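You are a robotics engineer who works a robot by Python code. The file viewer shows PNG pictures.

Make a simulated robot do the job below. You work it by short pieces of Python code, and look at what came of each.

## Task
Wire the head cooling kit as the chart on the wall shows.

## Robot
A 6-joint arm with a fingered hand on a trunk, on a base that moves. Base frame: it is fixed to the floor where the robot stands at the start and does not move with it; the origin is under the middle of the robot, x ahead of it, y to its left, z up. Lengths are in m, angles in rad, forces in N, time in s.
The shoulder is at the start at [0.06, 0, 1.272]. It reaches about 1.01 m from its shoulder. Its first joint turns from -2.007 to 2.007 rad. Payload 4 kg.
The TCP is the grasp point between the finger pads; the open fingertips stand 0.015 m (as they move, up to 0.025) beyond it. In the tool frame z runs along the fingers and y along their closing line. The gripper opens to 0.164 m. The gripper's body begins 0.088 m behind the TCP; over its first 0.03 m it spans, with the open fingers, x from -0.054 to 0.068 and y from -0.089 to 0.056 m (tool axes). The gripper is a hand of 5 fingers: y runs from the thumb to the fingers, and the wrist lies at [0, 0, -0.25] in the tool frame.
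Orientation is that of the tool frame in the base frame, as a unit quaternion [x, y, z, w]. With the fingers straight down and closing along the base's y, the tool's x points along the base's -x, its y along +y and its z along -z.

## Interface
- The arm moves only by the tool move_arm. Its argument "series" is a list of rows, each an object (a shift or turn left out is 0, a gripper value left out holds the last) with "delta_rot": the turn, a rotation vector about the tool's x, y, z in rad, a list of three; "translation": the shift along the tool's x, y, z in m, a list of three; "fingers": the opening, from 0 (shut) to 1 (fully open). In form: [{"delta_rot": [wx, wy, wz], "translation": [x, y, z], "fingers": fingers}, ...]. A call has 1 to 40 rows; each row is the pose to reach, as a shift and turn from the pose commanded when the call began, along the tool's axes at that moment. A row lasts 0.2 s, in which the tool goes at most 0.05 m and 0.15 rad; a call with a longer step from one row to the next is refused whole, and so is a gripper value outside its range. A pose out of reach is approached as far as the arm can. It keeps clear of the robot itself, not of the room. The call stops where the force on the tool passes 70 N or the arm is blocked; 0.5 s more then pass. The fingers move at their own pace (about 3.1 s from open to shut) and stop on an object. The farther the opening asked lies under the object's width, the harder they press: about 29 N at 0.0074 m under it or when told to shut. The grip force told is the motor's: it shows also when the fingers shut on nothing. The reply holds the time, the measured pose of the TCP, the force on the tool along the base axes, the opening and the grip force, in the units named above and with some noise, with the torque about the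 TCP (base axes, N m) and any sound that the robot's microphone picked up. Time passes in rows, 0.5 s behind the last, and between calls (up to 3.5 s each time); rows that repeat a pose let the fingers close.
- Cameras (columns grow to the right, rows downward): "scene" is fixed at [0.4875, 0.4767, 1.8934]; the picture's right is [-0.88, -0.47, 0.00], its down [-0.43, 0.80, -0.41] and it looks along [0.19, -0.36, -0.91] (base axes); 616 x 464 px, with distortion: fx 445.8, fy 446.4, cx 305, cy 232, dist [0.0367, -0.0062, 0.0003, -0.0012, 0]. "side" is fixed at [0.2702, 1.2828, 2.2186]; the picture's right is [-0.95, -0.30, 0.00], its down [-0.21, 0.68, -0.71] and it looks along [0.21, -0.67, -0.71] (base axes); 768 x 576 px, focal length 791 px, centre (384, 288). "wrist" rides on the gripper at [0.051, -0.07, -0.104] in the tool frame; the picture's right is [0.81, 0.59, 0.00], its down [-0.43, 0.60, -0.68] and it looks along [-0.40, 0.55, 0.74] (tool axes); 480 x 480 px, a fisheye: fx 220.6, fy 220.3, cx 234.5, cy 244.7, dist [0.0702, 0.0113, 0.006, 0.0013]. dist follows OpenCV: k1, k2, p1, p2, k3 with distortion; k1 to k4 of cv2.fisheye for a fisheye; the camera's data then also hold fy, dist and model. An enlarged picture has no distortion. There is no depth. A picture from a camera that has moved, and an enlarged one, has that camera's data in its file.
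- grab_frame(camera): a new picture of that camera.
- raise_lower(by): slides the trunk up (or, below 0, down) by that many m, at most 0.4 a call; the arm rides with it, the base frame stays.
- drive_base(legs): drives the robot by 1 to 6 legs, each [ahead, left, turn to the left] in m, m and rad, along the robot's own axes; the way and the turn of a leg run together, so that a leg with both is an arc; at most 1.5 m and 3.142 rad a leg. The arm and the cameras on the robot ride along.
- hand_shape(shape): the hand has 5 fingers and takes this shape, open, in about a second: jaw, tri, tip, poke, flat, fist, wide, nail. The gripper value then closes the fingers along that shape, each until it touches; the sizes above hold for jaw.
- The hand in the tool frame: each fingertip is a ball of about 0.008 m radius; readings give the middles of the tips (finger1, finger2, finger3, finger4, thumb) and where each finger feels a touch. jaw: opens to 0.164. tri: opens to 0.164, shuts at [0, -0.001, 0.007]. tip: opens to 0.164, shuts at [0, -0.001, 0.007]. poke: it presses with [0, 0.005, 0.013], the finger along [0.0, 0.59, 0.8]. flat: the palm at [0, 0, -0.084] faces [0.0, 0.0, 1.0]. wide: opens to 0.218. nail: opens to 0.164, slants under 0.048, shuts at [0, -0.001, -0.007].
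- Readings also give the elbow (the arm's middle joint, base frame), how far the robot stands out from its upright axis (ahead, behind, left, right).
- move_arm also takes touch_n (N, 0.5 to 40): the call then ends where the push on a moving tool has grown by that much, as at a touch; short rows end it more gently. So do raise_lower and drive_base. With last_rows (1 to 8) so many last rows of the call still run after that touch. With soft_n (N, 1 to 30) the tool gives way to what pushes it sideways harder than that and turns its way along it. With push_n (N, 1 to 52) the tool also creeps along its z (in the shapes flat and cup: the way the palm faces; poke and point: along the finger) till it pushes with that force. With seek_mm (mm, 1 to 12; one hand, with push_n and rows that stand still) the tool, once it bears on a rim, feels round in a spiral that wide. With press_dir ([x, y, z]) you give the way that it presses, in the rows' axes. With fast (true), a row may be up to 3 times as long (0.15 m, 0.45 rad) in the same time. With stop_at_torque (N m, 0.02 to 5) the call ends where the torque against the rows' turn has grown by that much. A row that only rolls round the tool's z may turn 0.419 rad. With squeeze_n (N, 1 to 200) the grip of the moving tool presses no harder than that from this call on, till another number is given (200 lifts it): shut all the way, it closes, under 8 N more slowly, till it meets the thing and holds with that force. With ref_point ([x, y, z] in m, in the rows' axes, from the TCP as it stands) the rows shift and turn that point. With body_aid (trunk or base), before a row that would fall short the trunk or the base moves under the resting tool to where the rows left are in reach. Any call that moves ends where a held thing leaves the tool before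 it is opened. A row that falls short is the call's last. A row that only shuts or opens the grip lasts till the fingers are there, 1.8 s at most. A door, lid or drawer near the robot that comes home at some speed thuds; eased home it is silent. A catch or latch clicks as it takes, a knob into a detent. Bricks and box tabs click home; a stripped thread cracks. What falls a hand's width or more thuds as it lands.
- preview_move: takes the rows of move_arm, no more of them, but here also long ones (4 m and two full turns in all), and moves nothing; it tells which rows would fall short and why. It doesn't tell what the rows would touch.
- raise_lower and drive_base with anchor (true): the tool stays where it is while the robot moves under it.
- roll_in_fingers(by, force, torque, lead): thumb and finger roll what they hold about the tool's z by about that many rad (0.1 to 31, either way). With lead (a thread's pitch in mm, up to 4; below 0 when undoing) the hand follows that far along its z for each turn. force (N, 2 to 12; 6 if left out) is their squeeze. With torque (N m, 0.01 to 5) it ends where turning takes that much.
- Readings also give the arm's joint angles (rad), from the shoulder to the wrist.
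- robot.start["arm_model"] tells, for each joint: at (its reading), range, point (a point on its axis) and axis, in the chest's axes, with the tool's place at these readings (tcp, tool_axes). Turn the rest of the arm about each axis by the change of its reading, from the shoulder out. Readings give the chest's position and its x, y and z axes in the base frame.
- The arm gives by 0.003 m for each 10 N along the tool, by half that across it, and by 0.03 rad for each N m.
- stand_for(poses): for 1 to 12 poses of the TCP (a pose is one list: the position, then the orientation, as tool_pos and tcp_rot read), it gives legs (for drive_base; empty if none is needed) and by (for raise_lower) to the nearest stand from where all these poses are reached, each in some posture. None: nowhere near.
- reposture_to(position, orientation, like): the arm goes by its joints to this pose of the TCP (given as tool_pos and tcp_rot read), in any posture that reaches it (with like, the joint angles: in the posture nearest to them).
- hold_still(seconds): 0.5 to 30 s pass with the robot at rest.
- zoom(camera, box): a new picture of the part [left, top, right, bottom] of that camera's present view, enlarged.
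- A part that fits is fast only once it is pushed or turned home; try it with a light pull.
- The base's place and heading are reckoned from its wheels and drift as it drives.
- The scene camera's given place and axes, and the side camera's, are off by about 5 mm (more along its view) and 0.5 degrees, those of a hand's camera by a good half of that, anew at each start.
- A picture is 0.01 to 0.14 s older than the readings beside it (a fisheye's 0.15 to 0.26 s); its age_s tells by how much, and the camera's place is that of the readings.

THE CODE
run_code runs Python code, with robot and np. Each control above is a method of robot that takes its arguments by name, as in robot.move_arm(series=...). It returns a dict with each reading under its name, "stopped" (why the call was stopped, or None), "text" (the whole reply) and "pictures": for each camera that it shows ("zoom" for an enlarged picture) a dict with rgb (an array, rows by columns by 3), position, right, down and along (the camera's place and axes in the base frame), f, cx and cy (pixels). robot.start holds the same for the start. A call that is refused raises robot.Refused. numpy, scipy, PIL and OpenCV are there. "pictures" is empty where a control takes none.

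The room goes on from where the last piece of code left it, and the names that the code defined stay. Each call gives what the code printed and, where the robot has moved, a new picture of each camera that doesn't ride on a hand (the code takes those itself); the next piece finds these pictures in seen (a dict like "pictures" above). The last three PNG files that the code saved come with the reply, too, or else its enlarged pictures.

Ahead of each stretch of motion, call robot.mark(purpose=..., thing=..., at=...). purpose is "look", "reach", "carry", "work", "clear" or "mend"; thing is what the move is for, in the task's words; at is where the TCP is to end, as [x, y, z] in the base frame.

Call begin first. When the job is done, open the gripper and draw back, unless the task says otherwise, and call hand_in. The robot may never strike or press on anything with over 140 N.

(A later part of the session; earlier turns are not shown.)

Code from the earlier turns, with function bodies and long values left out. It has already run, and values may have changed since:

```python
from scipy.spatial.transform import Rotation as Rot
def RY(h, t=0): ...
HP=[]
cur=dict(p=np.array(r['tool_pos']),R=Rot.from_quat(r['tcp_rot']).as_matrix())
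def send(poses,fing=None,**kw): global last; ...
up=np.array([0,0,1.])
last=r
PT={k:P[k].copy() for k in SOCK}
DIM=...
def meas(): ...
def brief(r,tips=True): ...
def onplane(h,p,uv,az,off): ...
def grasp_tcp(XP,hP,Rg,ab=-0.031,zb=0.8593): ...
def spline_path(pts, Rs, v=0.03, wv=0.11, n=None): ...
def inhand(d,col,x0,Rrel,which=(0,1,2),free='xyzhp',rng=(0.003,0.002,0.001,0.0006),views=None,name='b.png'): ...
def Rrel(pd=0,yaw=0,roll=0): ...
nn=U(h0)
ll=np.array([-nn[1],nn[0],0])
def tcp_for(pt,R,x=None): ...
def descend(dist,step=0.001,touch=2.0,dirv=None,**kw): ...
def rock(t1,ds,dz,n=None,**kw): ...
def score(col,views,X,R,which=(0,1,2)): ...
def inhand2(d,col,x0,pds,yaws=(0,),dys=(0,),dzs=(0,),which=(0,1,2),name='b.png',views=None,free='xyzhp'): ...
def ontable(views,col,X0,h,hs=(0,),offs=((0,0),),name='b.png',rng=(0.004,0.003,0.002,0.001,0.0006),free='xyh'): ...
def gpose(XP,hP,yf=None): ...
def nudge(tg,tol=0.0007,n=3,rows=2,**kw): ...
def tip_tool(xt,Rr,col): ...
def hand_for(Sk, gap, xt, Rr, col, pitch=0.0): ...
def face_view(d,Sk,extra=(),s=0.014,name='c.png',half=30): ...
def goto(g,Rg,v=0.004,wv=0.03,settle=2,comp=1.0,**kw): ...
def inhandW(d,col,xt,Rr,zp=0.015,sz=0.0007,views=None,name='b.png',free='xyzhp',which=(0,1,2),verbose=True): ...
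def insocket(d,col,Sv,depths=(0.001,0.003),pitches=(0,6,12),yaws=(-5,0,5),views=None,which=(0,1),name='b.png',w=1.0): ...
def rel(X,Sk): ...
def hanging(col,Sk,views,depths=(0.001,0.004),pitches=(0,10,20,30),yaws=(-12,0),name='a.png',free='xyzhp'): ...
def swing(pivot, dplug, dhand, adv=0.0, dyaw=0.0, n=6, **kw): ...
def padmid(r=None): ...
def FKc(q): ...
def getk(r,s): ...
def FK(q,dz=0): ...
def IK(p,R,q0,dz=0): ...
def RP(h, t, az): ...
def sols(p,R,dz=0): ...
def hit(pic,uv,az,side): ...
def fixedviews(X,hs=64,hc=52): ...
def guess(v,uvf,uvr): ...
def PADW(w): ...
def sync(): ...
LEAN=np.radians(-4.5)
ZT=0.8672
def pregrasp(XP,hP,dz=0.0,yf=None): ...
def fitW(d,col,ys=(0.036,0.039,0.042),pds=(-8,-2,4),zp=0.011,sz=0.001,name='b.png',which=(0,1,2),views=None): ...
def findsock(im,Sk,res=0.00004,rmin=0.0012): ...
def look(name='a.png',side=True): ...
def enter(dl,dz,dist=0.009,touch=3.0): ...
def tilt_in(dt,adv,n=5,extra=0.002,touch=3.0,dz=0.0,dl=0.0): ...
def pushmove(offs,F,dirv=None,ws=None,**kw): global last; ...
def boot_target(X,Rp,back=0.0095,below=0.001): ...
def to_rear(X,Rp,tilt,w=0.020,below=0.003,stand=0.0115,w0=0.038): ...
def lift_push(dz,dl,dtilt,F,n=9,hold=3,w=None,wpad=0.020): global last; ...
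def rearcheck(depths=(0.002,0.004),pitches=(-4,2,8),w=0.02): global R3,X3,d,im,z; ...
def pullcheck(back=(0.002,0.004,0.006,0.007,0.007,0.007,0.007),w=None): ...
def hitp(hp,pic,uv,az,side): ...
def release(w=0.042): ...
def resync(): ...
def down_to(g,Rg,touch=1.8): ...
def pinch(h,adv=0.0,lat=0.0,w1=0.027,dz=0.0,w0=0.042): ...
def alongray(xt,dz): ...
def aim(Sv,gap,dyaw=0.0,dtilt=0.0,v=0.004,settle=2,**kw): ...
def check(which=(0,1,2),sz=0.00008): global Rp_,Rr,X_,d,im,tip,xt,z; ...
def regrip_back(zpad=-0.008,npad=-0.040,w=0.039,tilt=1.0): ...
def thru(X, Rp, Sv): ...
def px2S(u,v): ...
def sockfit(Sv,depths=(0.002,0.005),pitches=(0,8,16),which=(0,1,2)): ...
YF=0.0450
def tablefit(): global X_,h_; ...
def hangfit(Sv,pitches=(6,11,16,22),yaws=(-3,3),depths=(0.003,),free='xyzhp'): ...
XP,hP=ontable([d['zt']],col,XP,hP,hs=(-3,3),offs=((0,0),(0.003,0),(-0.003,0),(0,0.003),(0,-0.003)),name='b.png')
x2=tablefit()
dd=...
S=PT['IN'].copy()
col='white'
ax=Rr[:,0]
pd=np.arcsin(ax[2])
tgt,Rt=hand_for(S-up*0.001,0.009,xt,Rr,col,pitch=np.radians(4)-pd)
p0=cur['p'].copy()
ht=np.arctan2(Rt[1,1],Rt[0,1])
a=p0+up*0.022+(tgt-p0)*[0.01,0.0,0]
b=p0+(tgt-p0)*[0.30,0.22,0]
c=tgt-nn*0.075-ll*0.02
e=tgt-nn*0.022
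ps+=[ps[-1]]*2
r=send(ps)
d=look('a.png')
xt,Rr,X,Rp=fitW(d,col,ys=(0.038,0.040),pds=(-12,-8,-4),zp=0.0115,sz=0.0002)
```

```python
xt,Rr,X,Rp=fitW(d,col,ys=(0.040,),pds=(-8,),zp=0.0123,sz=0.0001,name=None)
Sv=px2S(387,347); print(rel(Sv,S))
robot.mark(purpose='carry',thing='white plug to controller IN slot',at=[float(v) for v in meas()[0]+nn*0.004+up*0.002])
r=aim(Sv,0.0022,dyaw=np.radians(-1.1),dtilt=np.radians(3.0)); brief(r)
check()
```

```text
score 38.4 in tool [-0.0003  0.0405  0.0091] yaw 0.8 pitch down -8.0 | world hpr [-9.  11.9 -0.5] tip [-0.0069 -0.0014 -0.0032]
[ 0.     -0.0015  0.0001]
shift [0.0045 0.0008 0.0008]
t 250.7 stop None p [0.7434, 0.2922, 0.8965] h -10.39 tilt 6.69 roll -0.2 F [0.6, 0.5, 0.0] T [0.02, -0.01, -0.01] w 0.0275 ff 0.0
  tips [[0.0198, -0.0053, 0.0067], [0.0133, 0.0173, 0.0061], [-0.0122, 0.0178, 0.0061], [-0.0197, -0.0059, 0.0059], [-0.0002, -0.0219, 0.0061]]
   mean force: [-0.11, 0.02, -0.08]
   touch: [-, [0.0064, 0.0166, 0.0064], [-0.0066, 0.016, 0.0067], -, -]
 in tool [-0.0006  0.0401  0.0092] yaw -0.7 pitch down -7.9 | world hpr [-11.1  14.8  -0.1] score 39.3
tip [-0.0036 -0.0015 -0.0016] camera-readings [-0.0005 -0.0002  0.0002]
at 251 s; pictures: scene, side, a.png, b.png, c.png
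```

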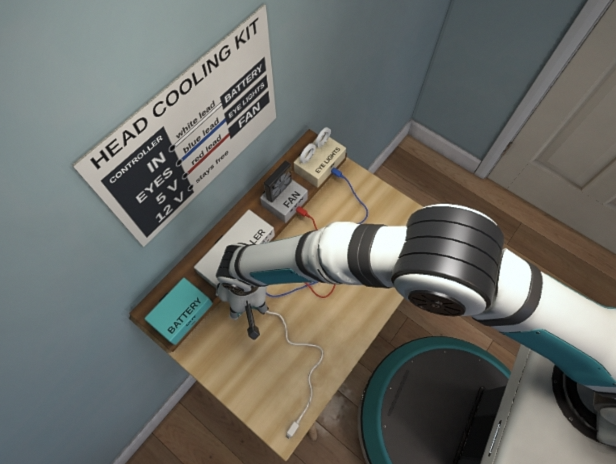

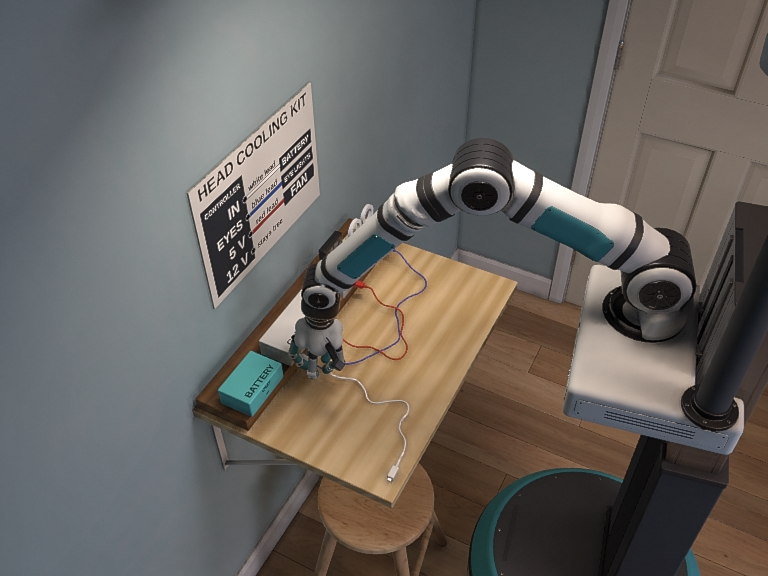

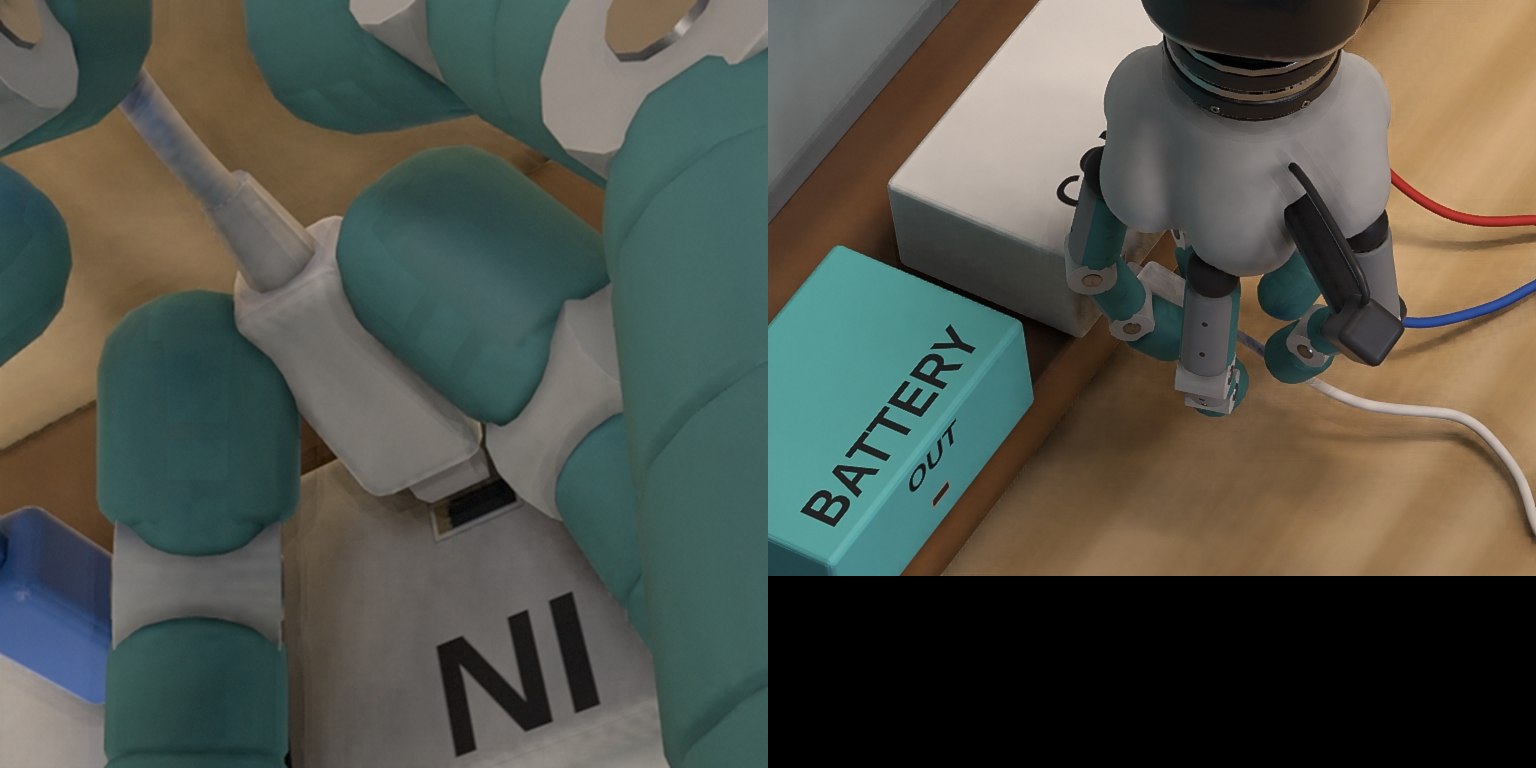

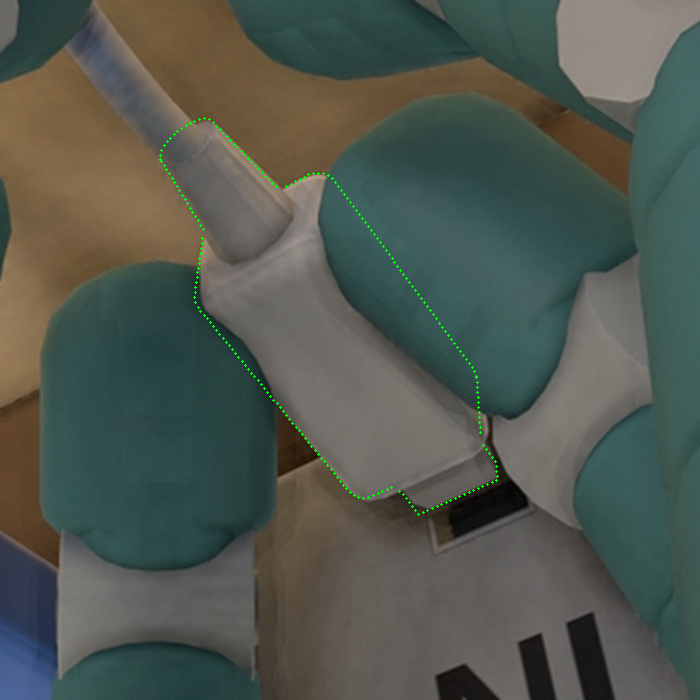

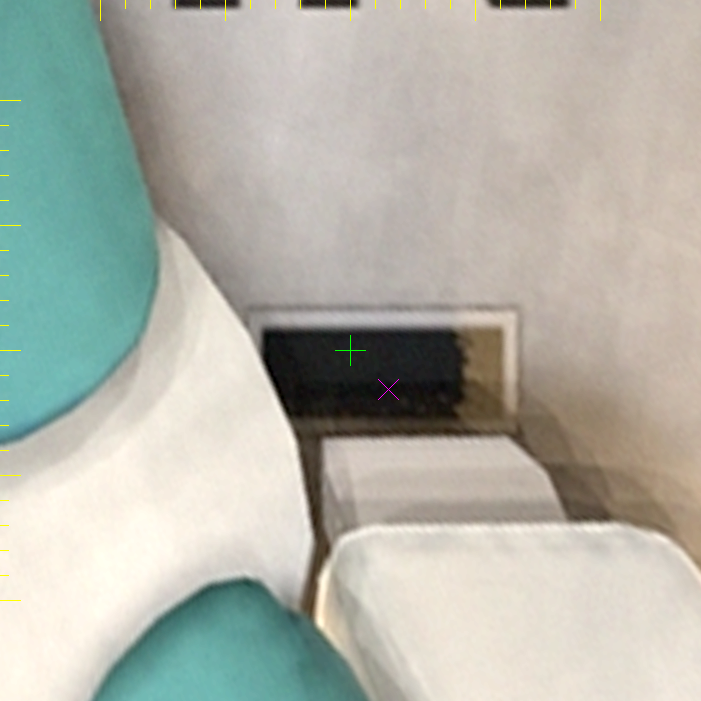

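```python
robot.mark(purpose='work',thing='white plug into controller IN slot',at=[float(v) for v in meas()[0]+nn*0.006])
c0=cur['p'].copy(); R0=cur['R'].copy(); o=nn*0.0018+up*0.00115+ll*0.00045
r=send([(c0+o*0.6,R0),(c0+o,R0),(c0+o,R0)]); brief(r)
check()
```

```text
t 251.4 stop None p [0.7448, 0.2932, 0.899] h -10.39 tilt 6.69 roll -0.2 F [-1.4, 0.2, 0.2] T [-0.01, 0.01, 0.02] w 0.0273 ff 0.1
  tips [[0.0198, -0.0053, 0.0067], [0.0133, 0.0173, 0.0061], [-0.0122, 0.0178, 0.0061], [-0.0197, -0.0059, 0.0059], [-0.0002, -0.0219, 0.0061]]
   touch: [-, [0.0065, 0.0165, 0.0065], [-0.0063, 0.017, 0.0059], -, -]
 in tool [-0.0003  0.0398  0.0082] yaw 0.5 pitch down -10.7 | world hpr [-9.9 17.4 -0.4] score 34.2
tip [-0.0021 -0.0002  0.0026] camera-readings [ 0.0003 -0.0004  0.0007]
at 251 s; pictures: scene, side, a.png, b.png, c.png
```

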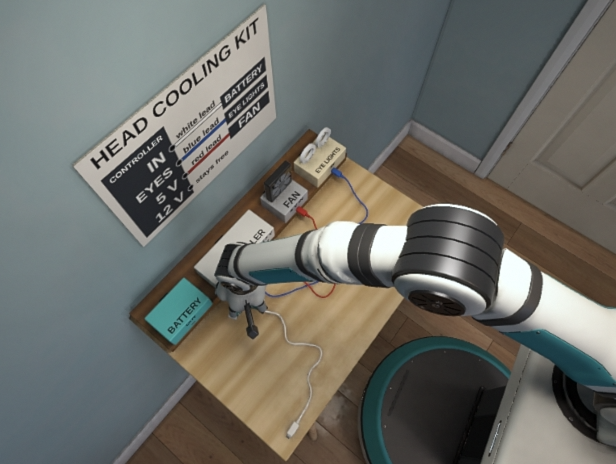

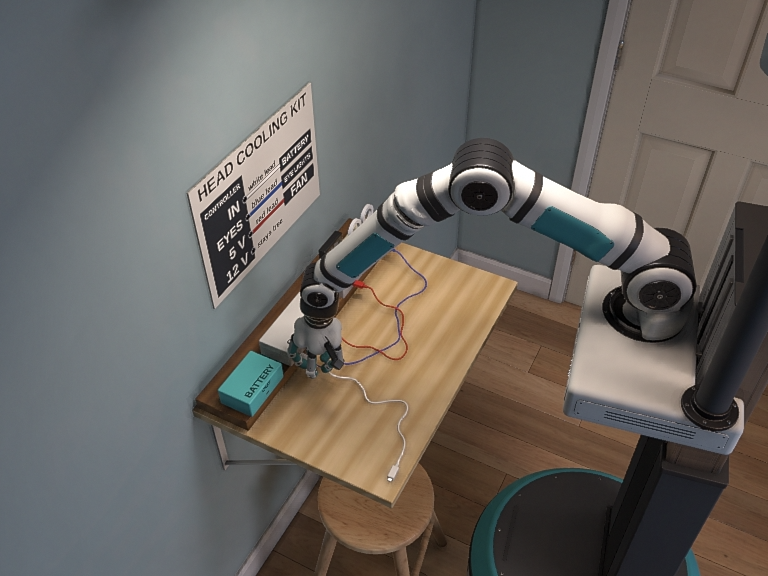

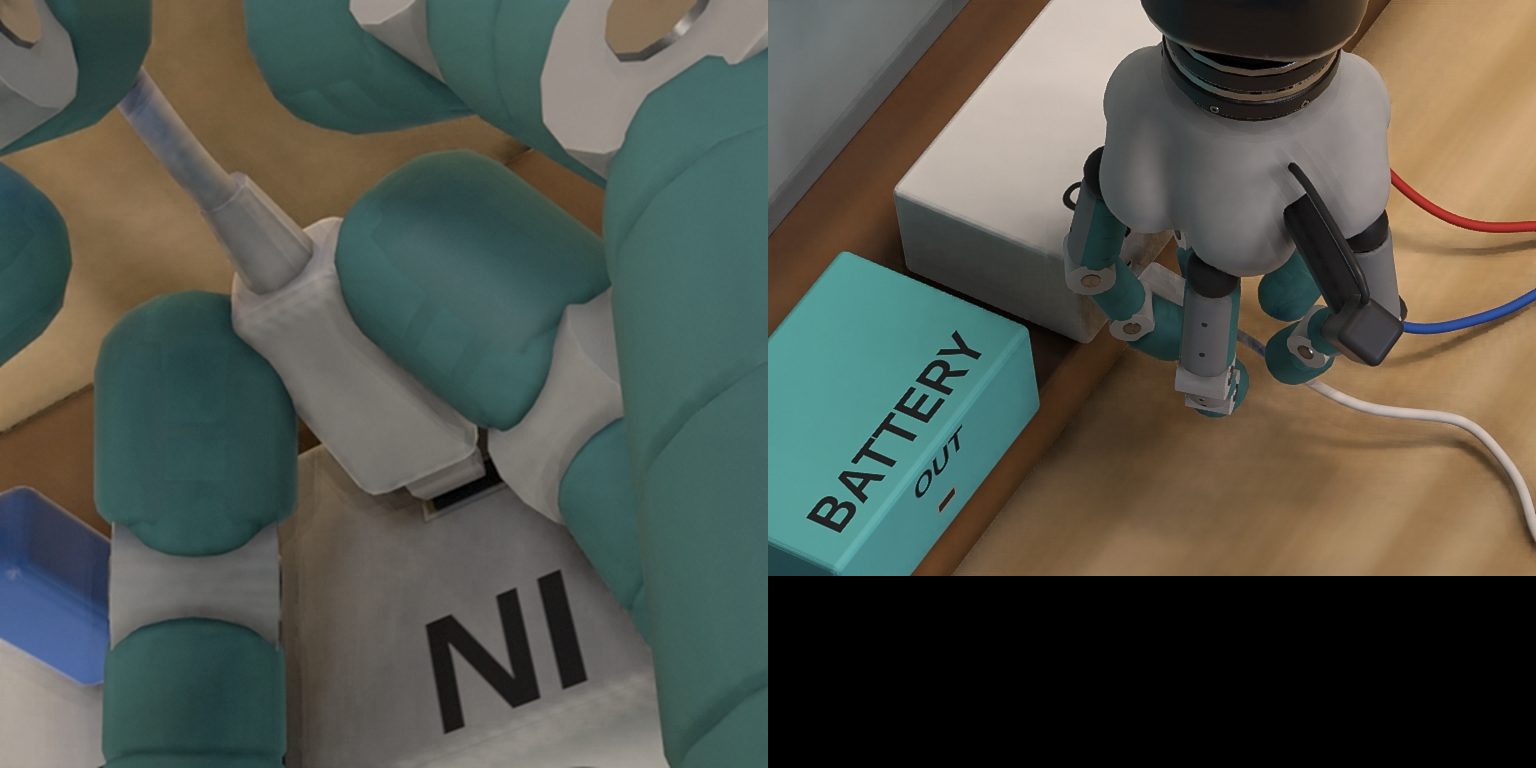

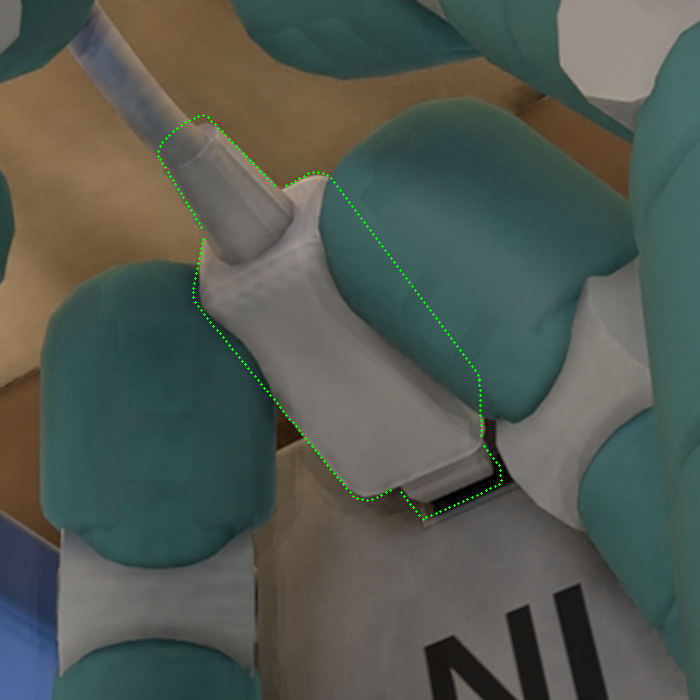

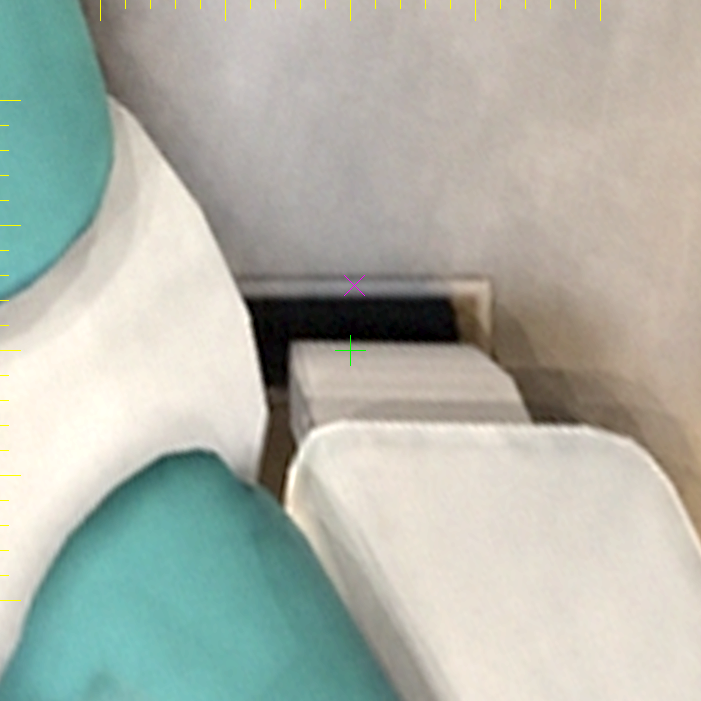

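```python
r=enter(0.00075,-0.00025,dist=0.007,touch=2.5); brief(r)
xt=np.array([-0.0006,0.0398,0.0092]); Rr=Rrel(np.radians(-8),0)
check(which=(0,2))
```

```text
advanced [ 0.002   0.0016 -0.0003]
t 253.5 stop stopped in row 8: the force on the tool changed by as much as was asked; the commanded pose now lies on the row's line, as far along as the tool got p [0.747, 0.2944, 0.8987] h -10.55 tilt 6.69 roll -0.19 F [-2.6, -0.3, -0.4] T [0.0, 0.03, -0.02] w 0.0278 ff 0.0
  tips [[0.0198, -0.0053, 0.0067], [0.0122, 0.0166, 0.0067], [-0.0122, 0.0178, 0.0061], [-0.0197, -0.0059, 0.0059], [-0.0002, -0.0222, 0.0061]]
   touch: [-, [0.0064, 0.0169, 0.0068], [-0.0078, 0.0168, 0.0073], -, -]
   stopped in row 8: the force on the tool changed by as much as was asked; the commanded pose now lies on the row's line, as far along as the tool got
 in tool [-0.0015  0.0391  0.008 ] yaw -1.7 pitch down -11.3 | world hpr [-12.2  18.1   0.2] score 32.0
tip [-0.0012  0.001   0.0032] camera-readings [-0.      0.0006  0.0013]
at 253 s; pictures: scene, side, a.png, b.png, c.png
```

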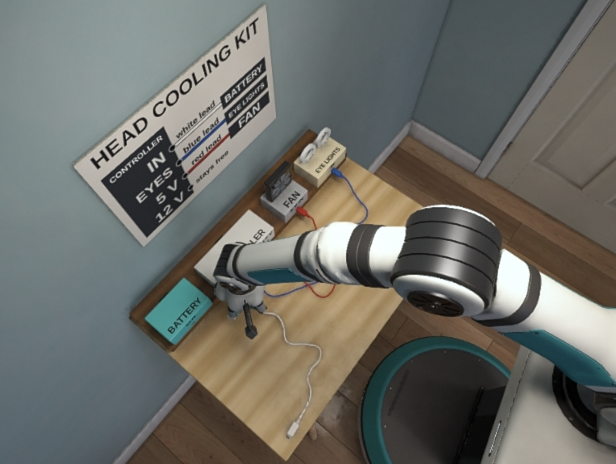

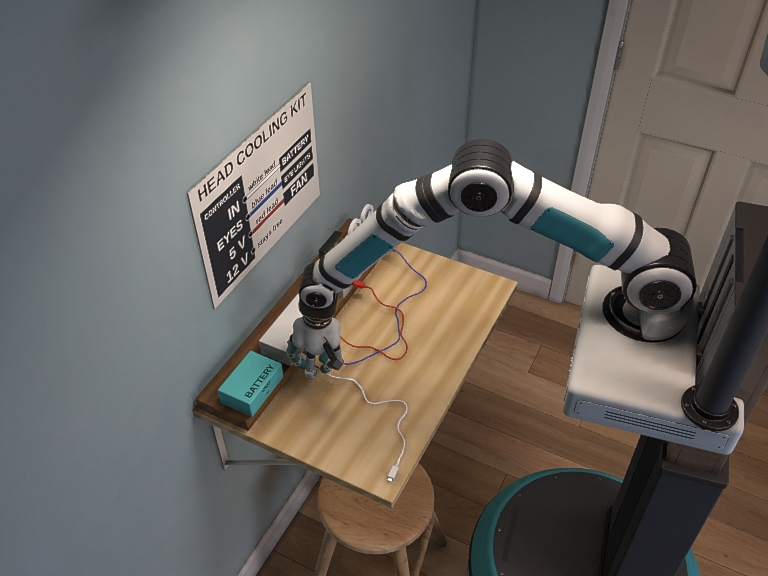

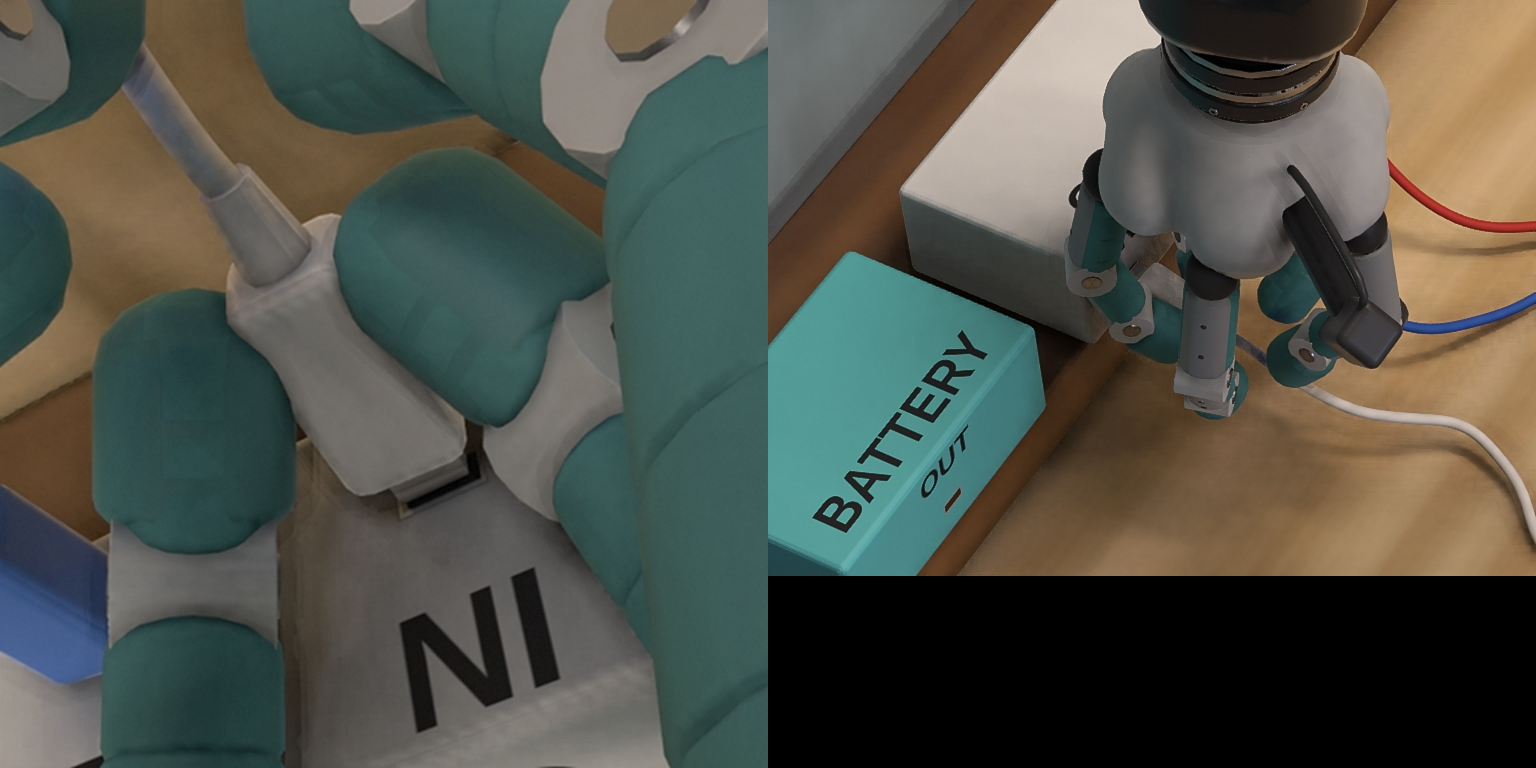

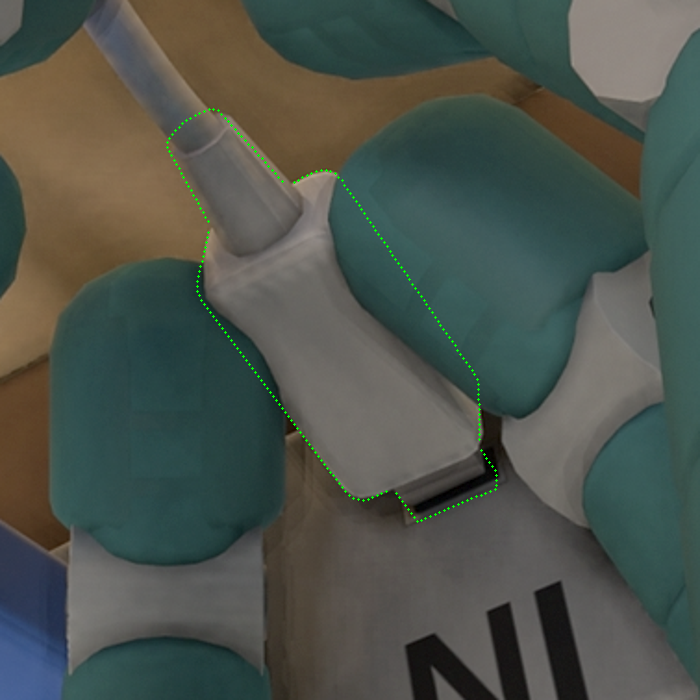

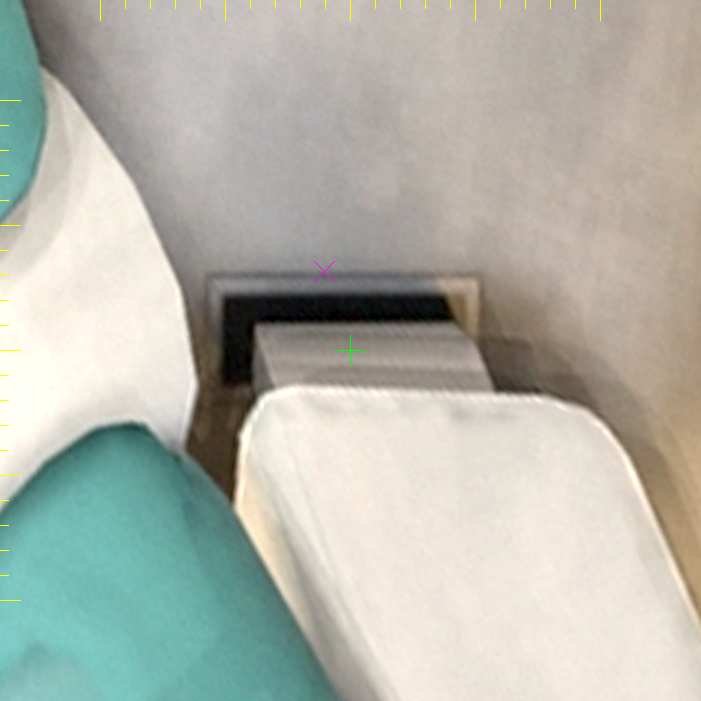

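```python
xt=np.array([-0.0015,0.0391,0.0088]); Rr=Rrel(np.radians(-9.5),np.radians(-1.7))
c0=cur['p'].copy(); R0=cur['R'].copy()
r=tilt_in(np.radians(3.0),0.0008,n=5,extra=0.002,touch=2.0,dz=0.0037,dl=0.0); brief(r)
xt=np.array([-0.0012,0.0391,0.0105]); Rr=Rrel(np.radians(-4),np.radians(-1))
d=look('a.png'); z,im=face_view(d,S)
xt,Rr,X,Rp=fitW(d,col,ys=(0.039,),pds=(-8,-4,0),zp=0.0125,sz=0.0001,which=(0,2))
```

```text
moved [ 0.0006 -0.0006 -0.0005]
t 255.0 stop stopped in row 5: the force on the tool changed by as much as was asked; the commanded pose now lies on the row's line, as far along as the tool got p [0.7475, 0.2937, 0.8982] h -10.55 tilt 8.67 roll -0.34 F [-3.9, 0.9, -0.2] T [0.02, 0.09, -0.02] w 0.0258 ff 0.0
  tips [[0.0198, -0.0053, 0.0067], [0.0124, 0.0177, 0.0077], [-0.0128, 0.018, 0.006], [-0.0197, -0.0059, 0.0059], [0.0001, -0.0212, 0.0068]]
   touch: [-, [0.0073, 0.0182, 0.0073], [-0.0073, 0.0178, 0.0055], -, -]
   stopped in row 5: the force on the tool changed by as much as was asked; the commanded pose now lies on the row's line, as far along as the tool got
 score 8.6 in tool [-0.0017  0.0403  0.0143] yaw -2.8 pitch down 4.7 | world hpr [-13.4   4.    0.1] tip [ 0.001  -0.0013 -0.0051]
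 score 19.0 in tool [-0.0011  0.0398  0.009 ] yaw -0.7 pitch down -9.0 | world hpr [-11.3  17.7  -0.2] tip [-0.0006 -0.0005  0.0016]
 score 19.2 in tool [-0.0011  0.0398  0.009 ] yaw -0.5 pitch down -9.1 | world hpr [-11.1  17.8  -0.2] tip [-0.0006 -0.0004  0.0016]
at 255 s; pictures: scene, side, a.png, c.png, b.png
```

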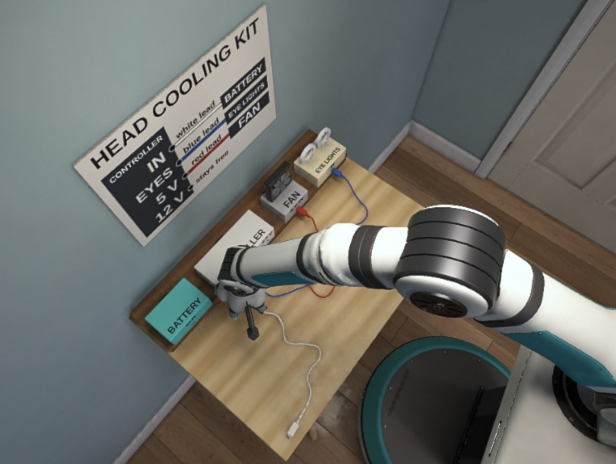

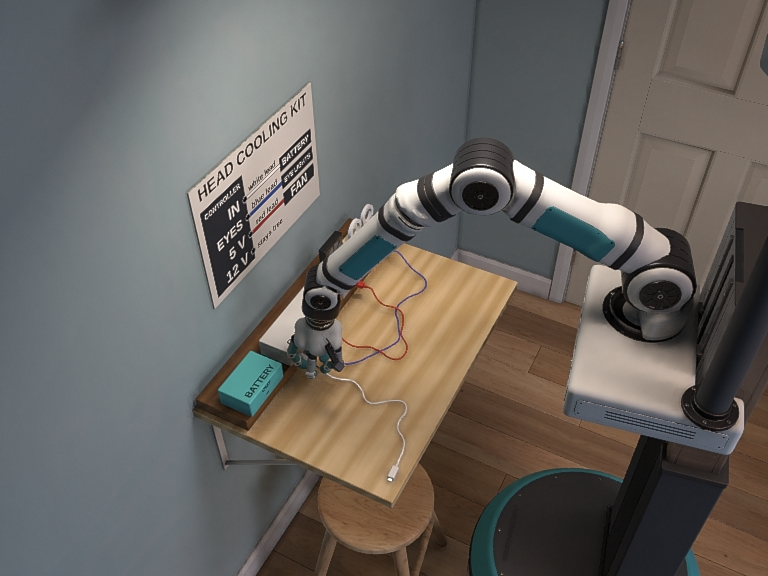

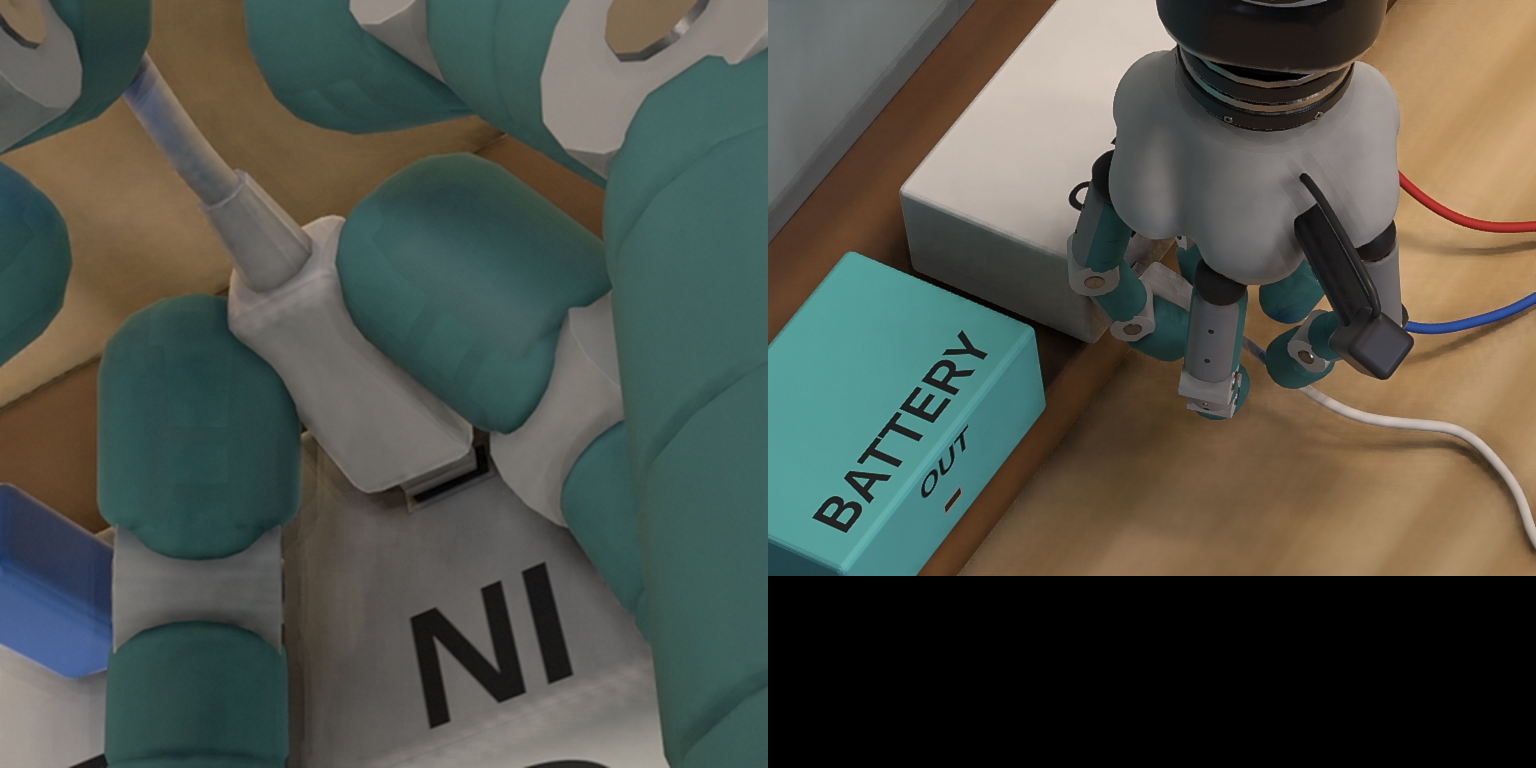

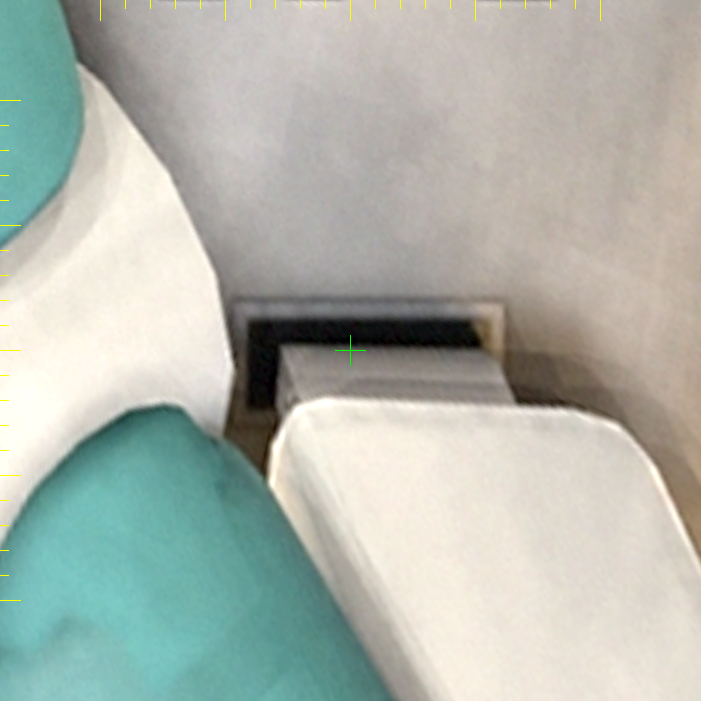

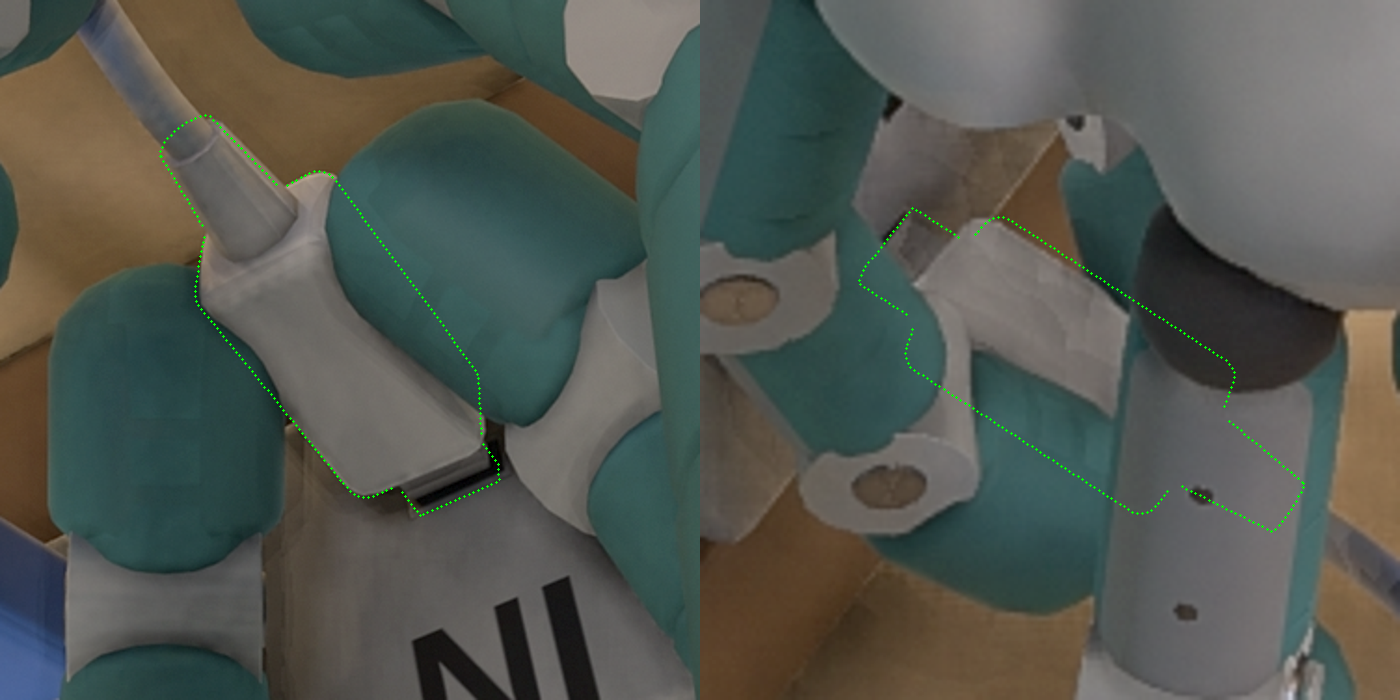

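```python
m0=meas()[0]
r=lift_push(0.0058,0.0003,0.0,3.2,n=8,hold=3,wpad=0.027); brief(r); print(rel(meas()[0],m0))
d=look('a.png'); z,im=face_view(d,S)
xt,Rr,X,Rp=fitW(d,col,ys=(0.038,0.040),pds=(-8,-4,0,4),zp=0.0125,sz=0.0001,which=(0,2))
```

```text
t 257.4 stop None p [0.7476, 0.2941, 0.9046] h -10.64 tilt 9.4 roll -0.34 F [-2.0, 0.4, -0.7] T [0.02, 0.06, -0.05] w 0.026 ff 0.0
  tips [[0.0198, -0.0053, 0.0067], [0.0124, 0.0177, 0.0077], [-0.013, 0.0182, 0.0065], [-0.0197, -0.0059, 0.0059], [-0.0008, -0.0218, 0.0073]]
   mean force: [-2.31, 0.07, -0.99]
   touch: [-, [0.007, 0.0183, 0.0073], [-0.0073, 0.018, 0.007], -, -]
[0.     0.0004 0.0064]
 score 21.1 in tool [-0.0009  0.0376  0.0139] yaw -2.6 pitch down 4.2 | world hpr [-13.2   5.1  -0. ] tip [-0.0004 -0.0005  0.0023]
 score 21.1 in tool [-0.0009  0.0376  0.0139] yaw -2.6 pitch down 4.2 | world hpr [-13.3   5.1  -0.1] tip [-0.0004 -0.0005  0.0023]
 score 21.1 in tool [-0.0009  0.0376  0.0139] yaw -2.6 pitch down 4.2 | world hpr [-13.2   5.1  -0. ] tip [-0.0004 -0.0005  0.0023]
at 258 s; pictures: scene, side, a.png, c.png, b.png
```

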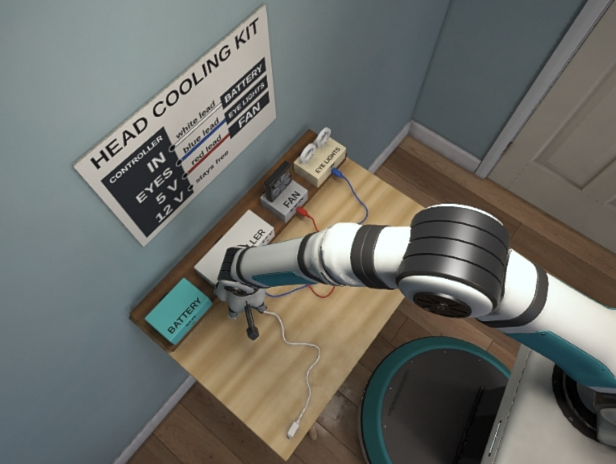

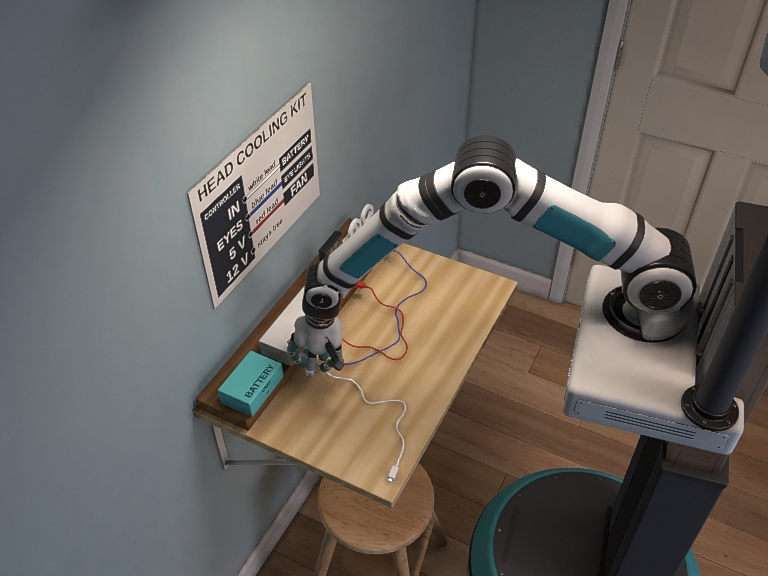

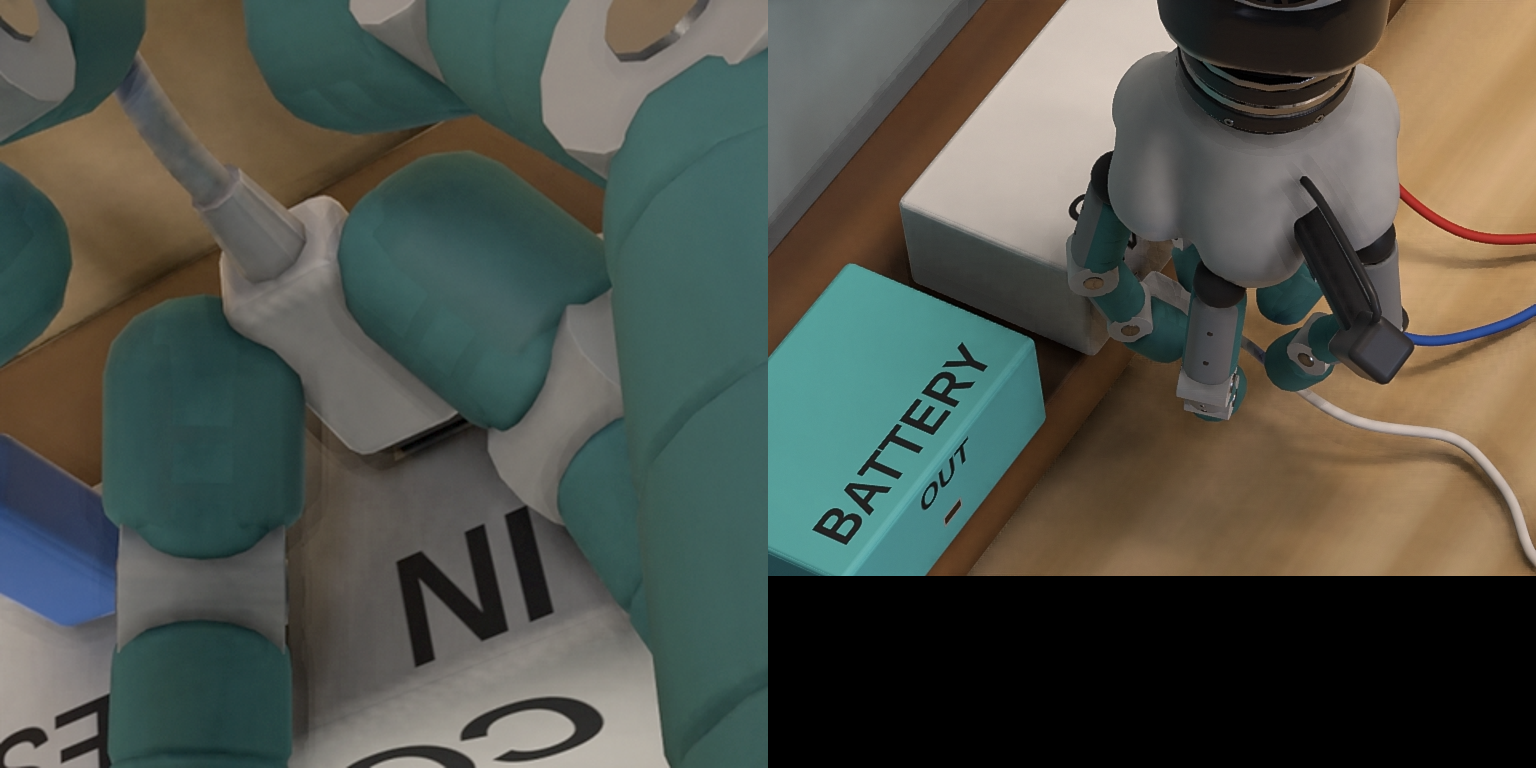

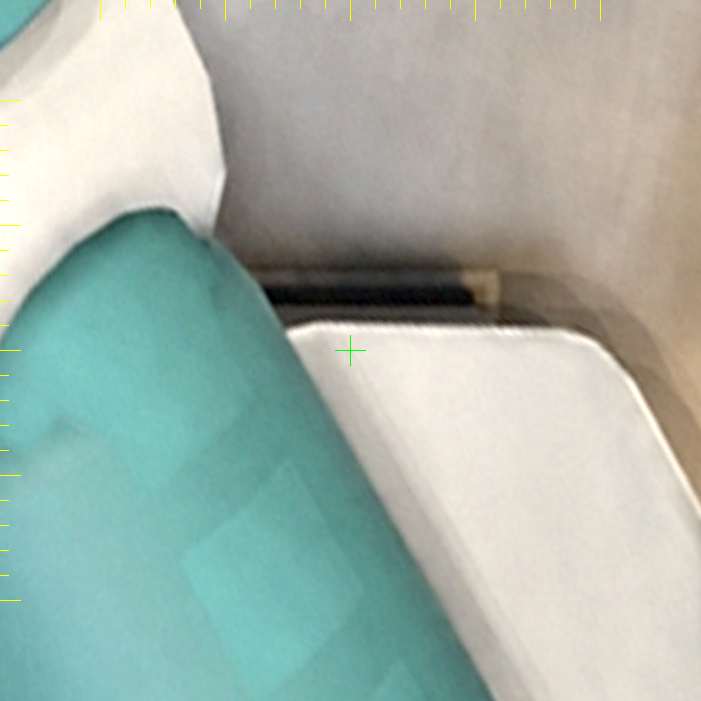

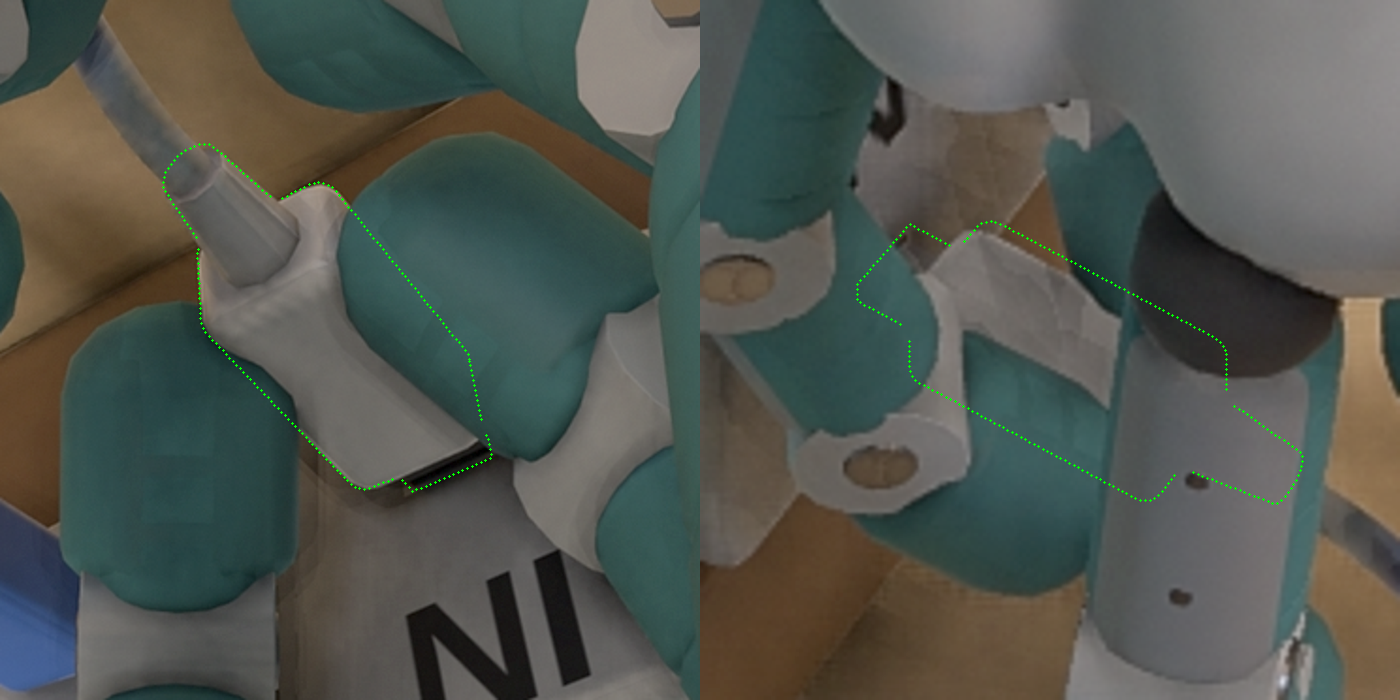

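```python
print(len(HP), type(HP[-1]))
def showHP(i):
    h=HP[i]
    p,R=(h['p'],h['R']) if isinstance(h,dict) else h[:2]
    p=np.array(p); R=np.array(R)
    if R.shape!=(3,3): R=Rot.from_quat(R).as_matrix()
    pad=p+R@PADW(0.0175)
    k=min(PT,key=lambda k:np.linalg.norm(PT[k]-pad-nn*0.035))
    e=rel(pad,PT[k])
    if np.linalg.norm(e)<0.07: print(i,k,np.round(e*1000,1),'tilt',round(np.degrees(np.arcsin(R[2,1])),1))
for i in range(len(HP)): showHP(i)
```

```text
106 <class 'dict'>
Traceback (most recent call last):
  File "code154", line 11, in <module>
    for i in range(len(HP)): showHP(i)
                             ~~~~~~^^^
  File "code154", line 4, in showHP
    p,R=(h['p'],h['R']) if isinstance(h,dict) else h[:2]
         ~^^^^^
KeyError: 'p'
at 258 s; pictures: none, as the robot has not moved
```

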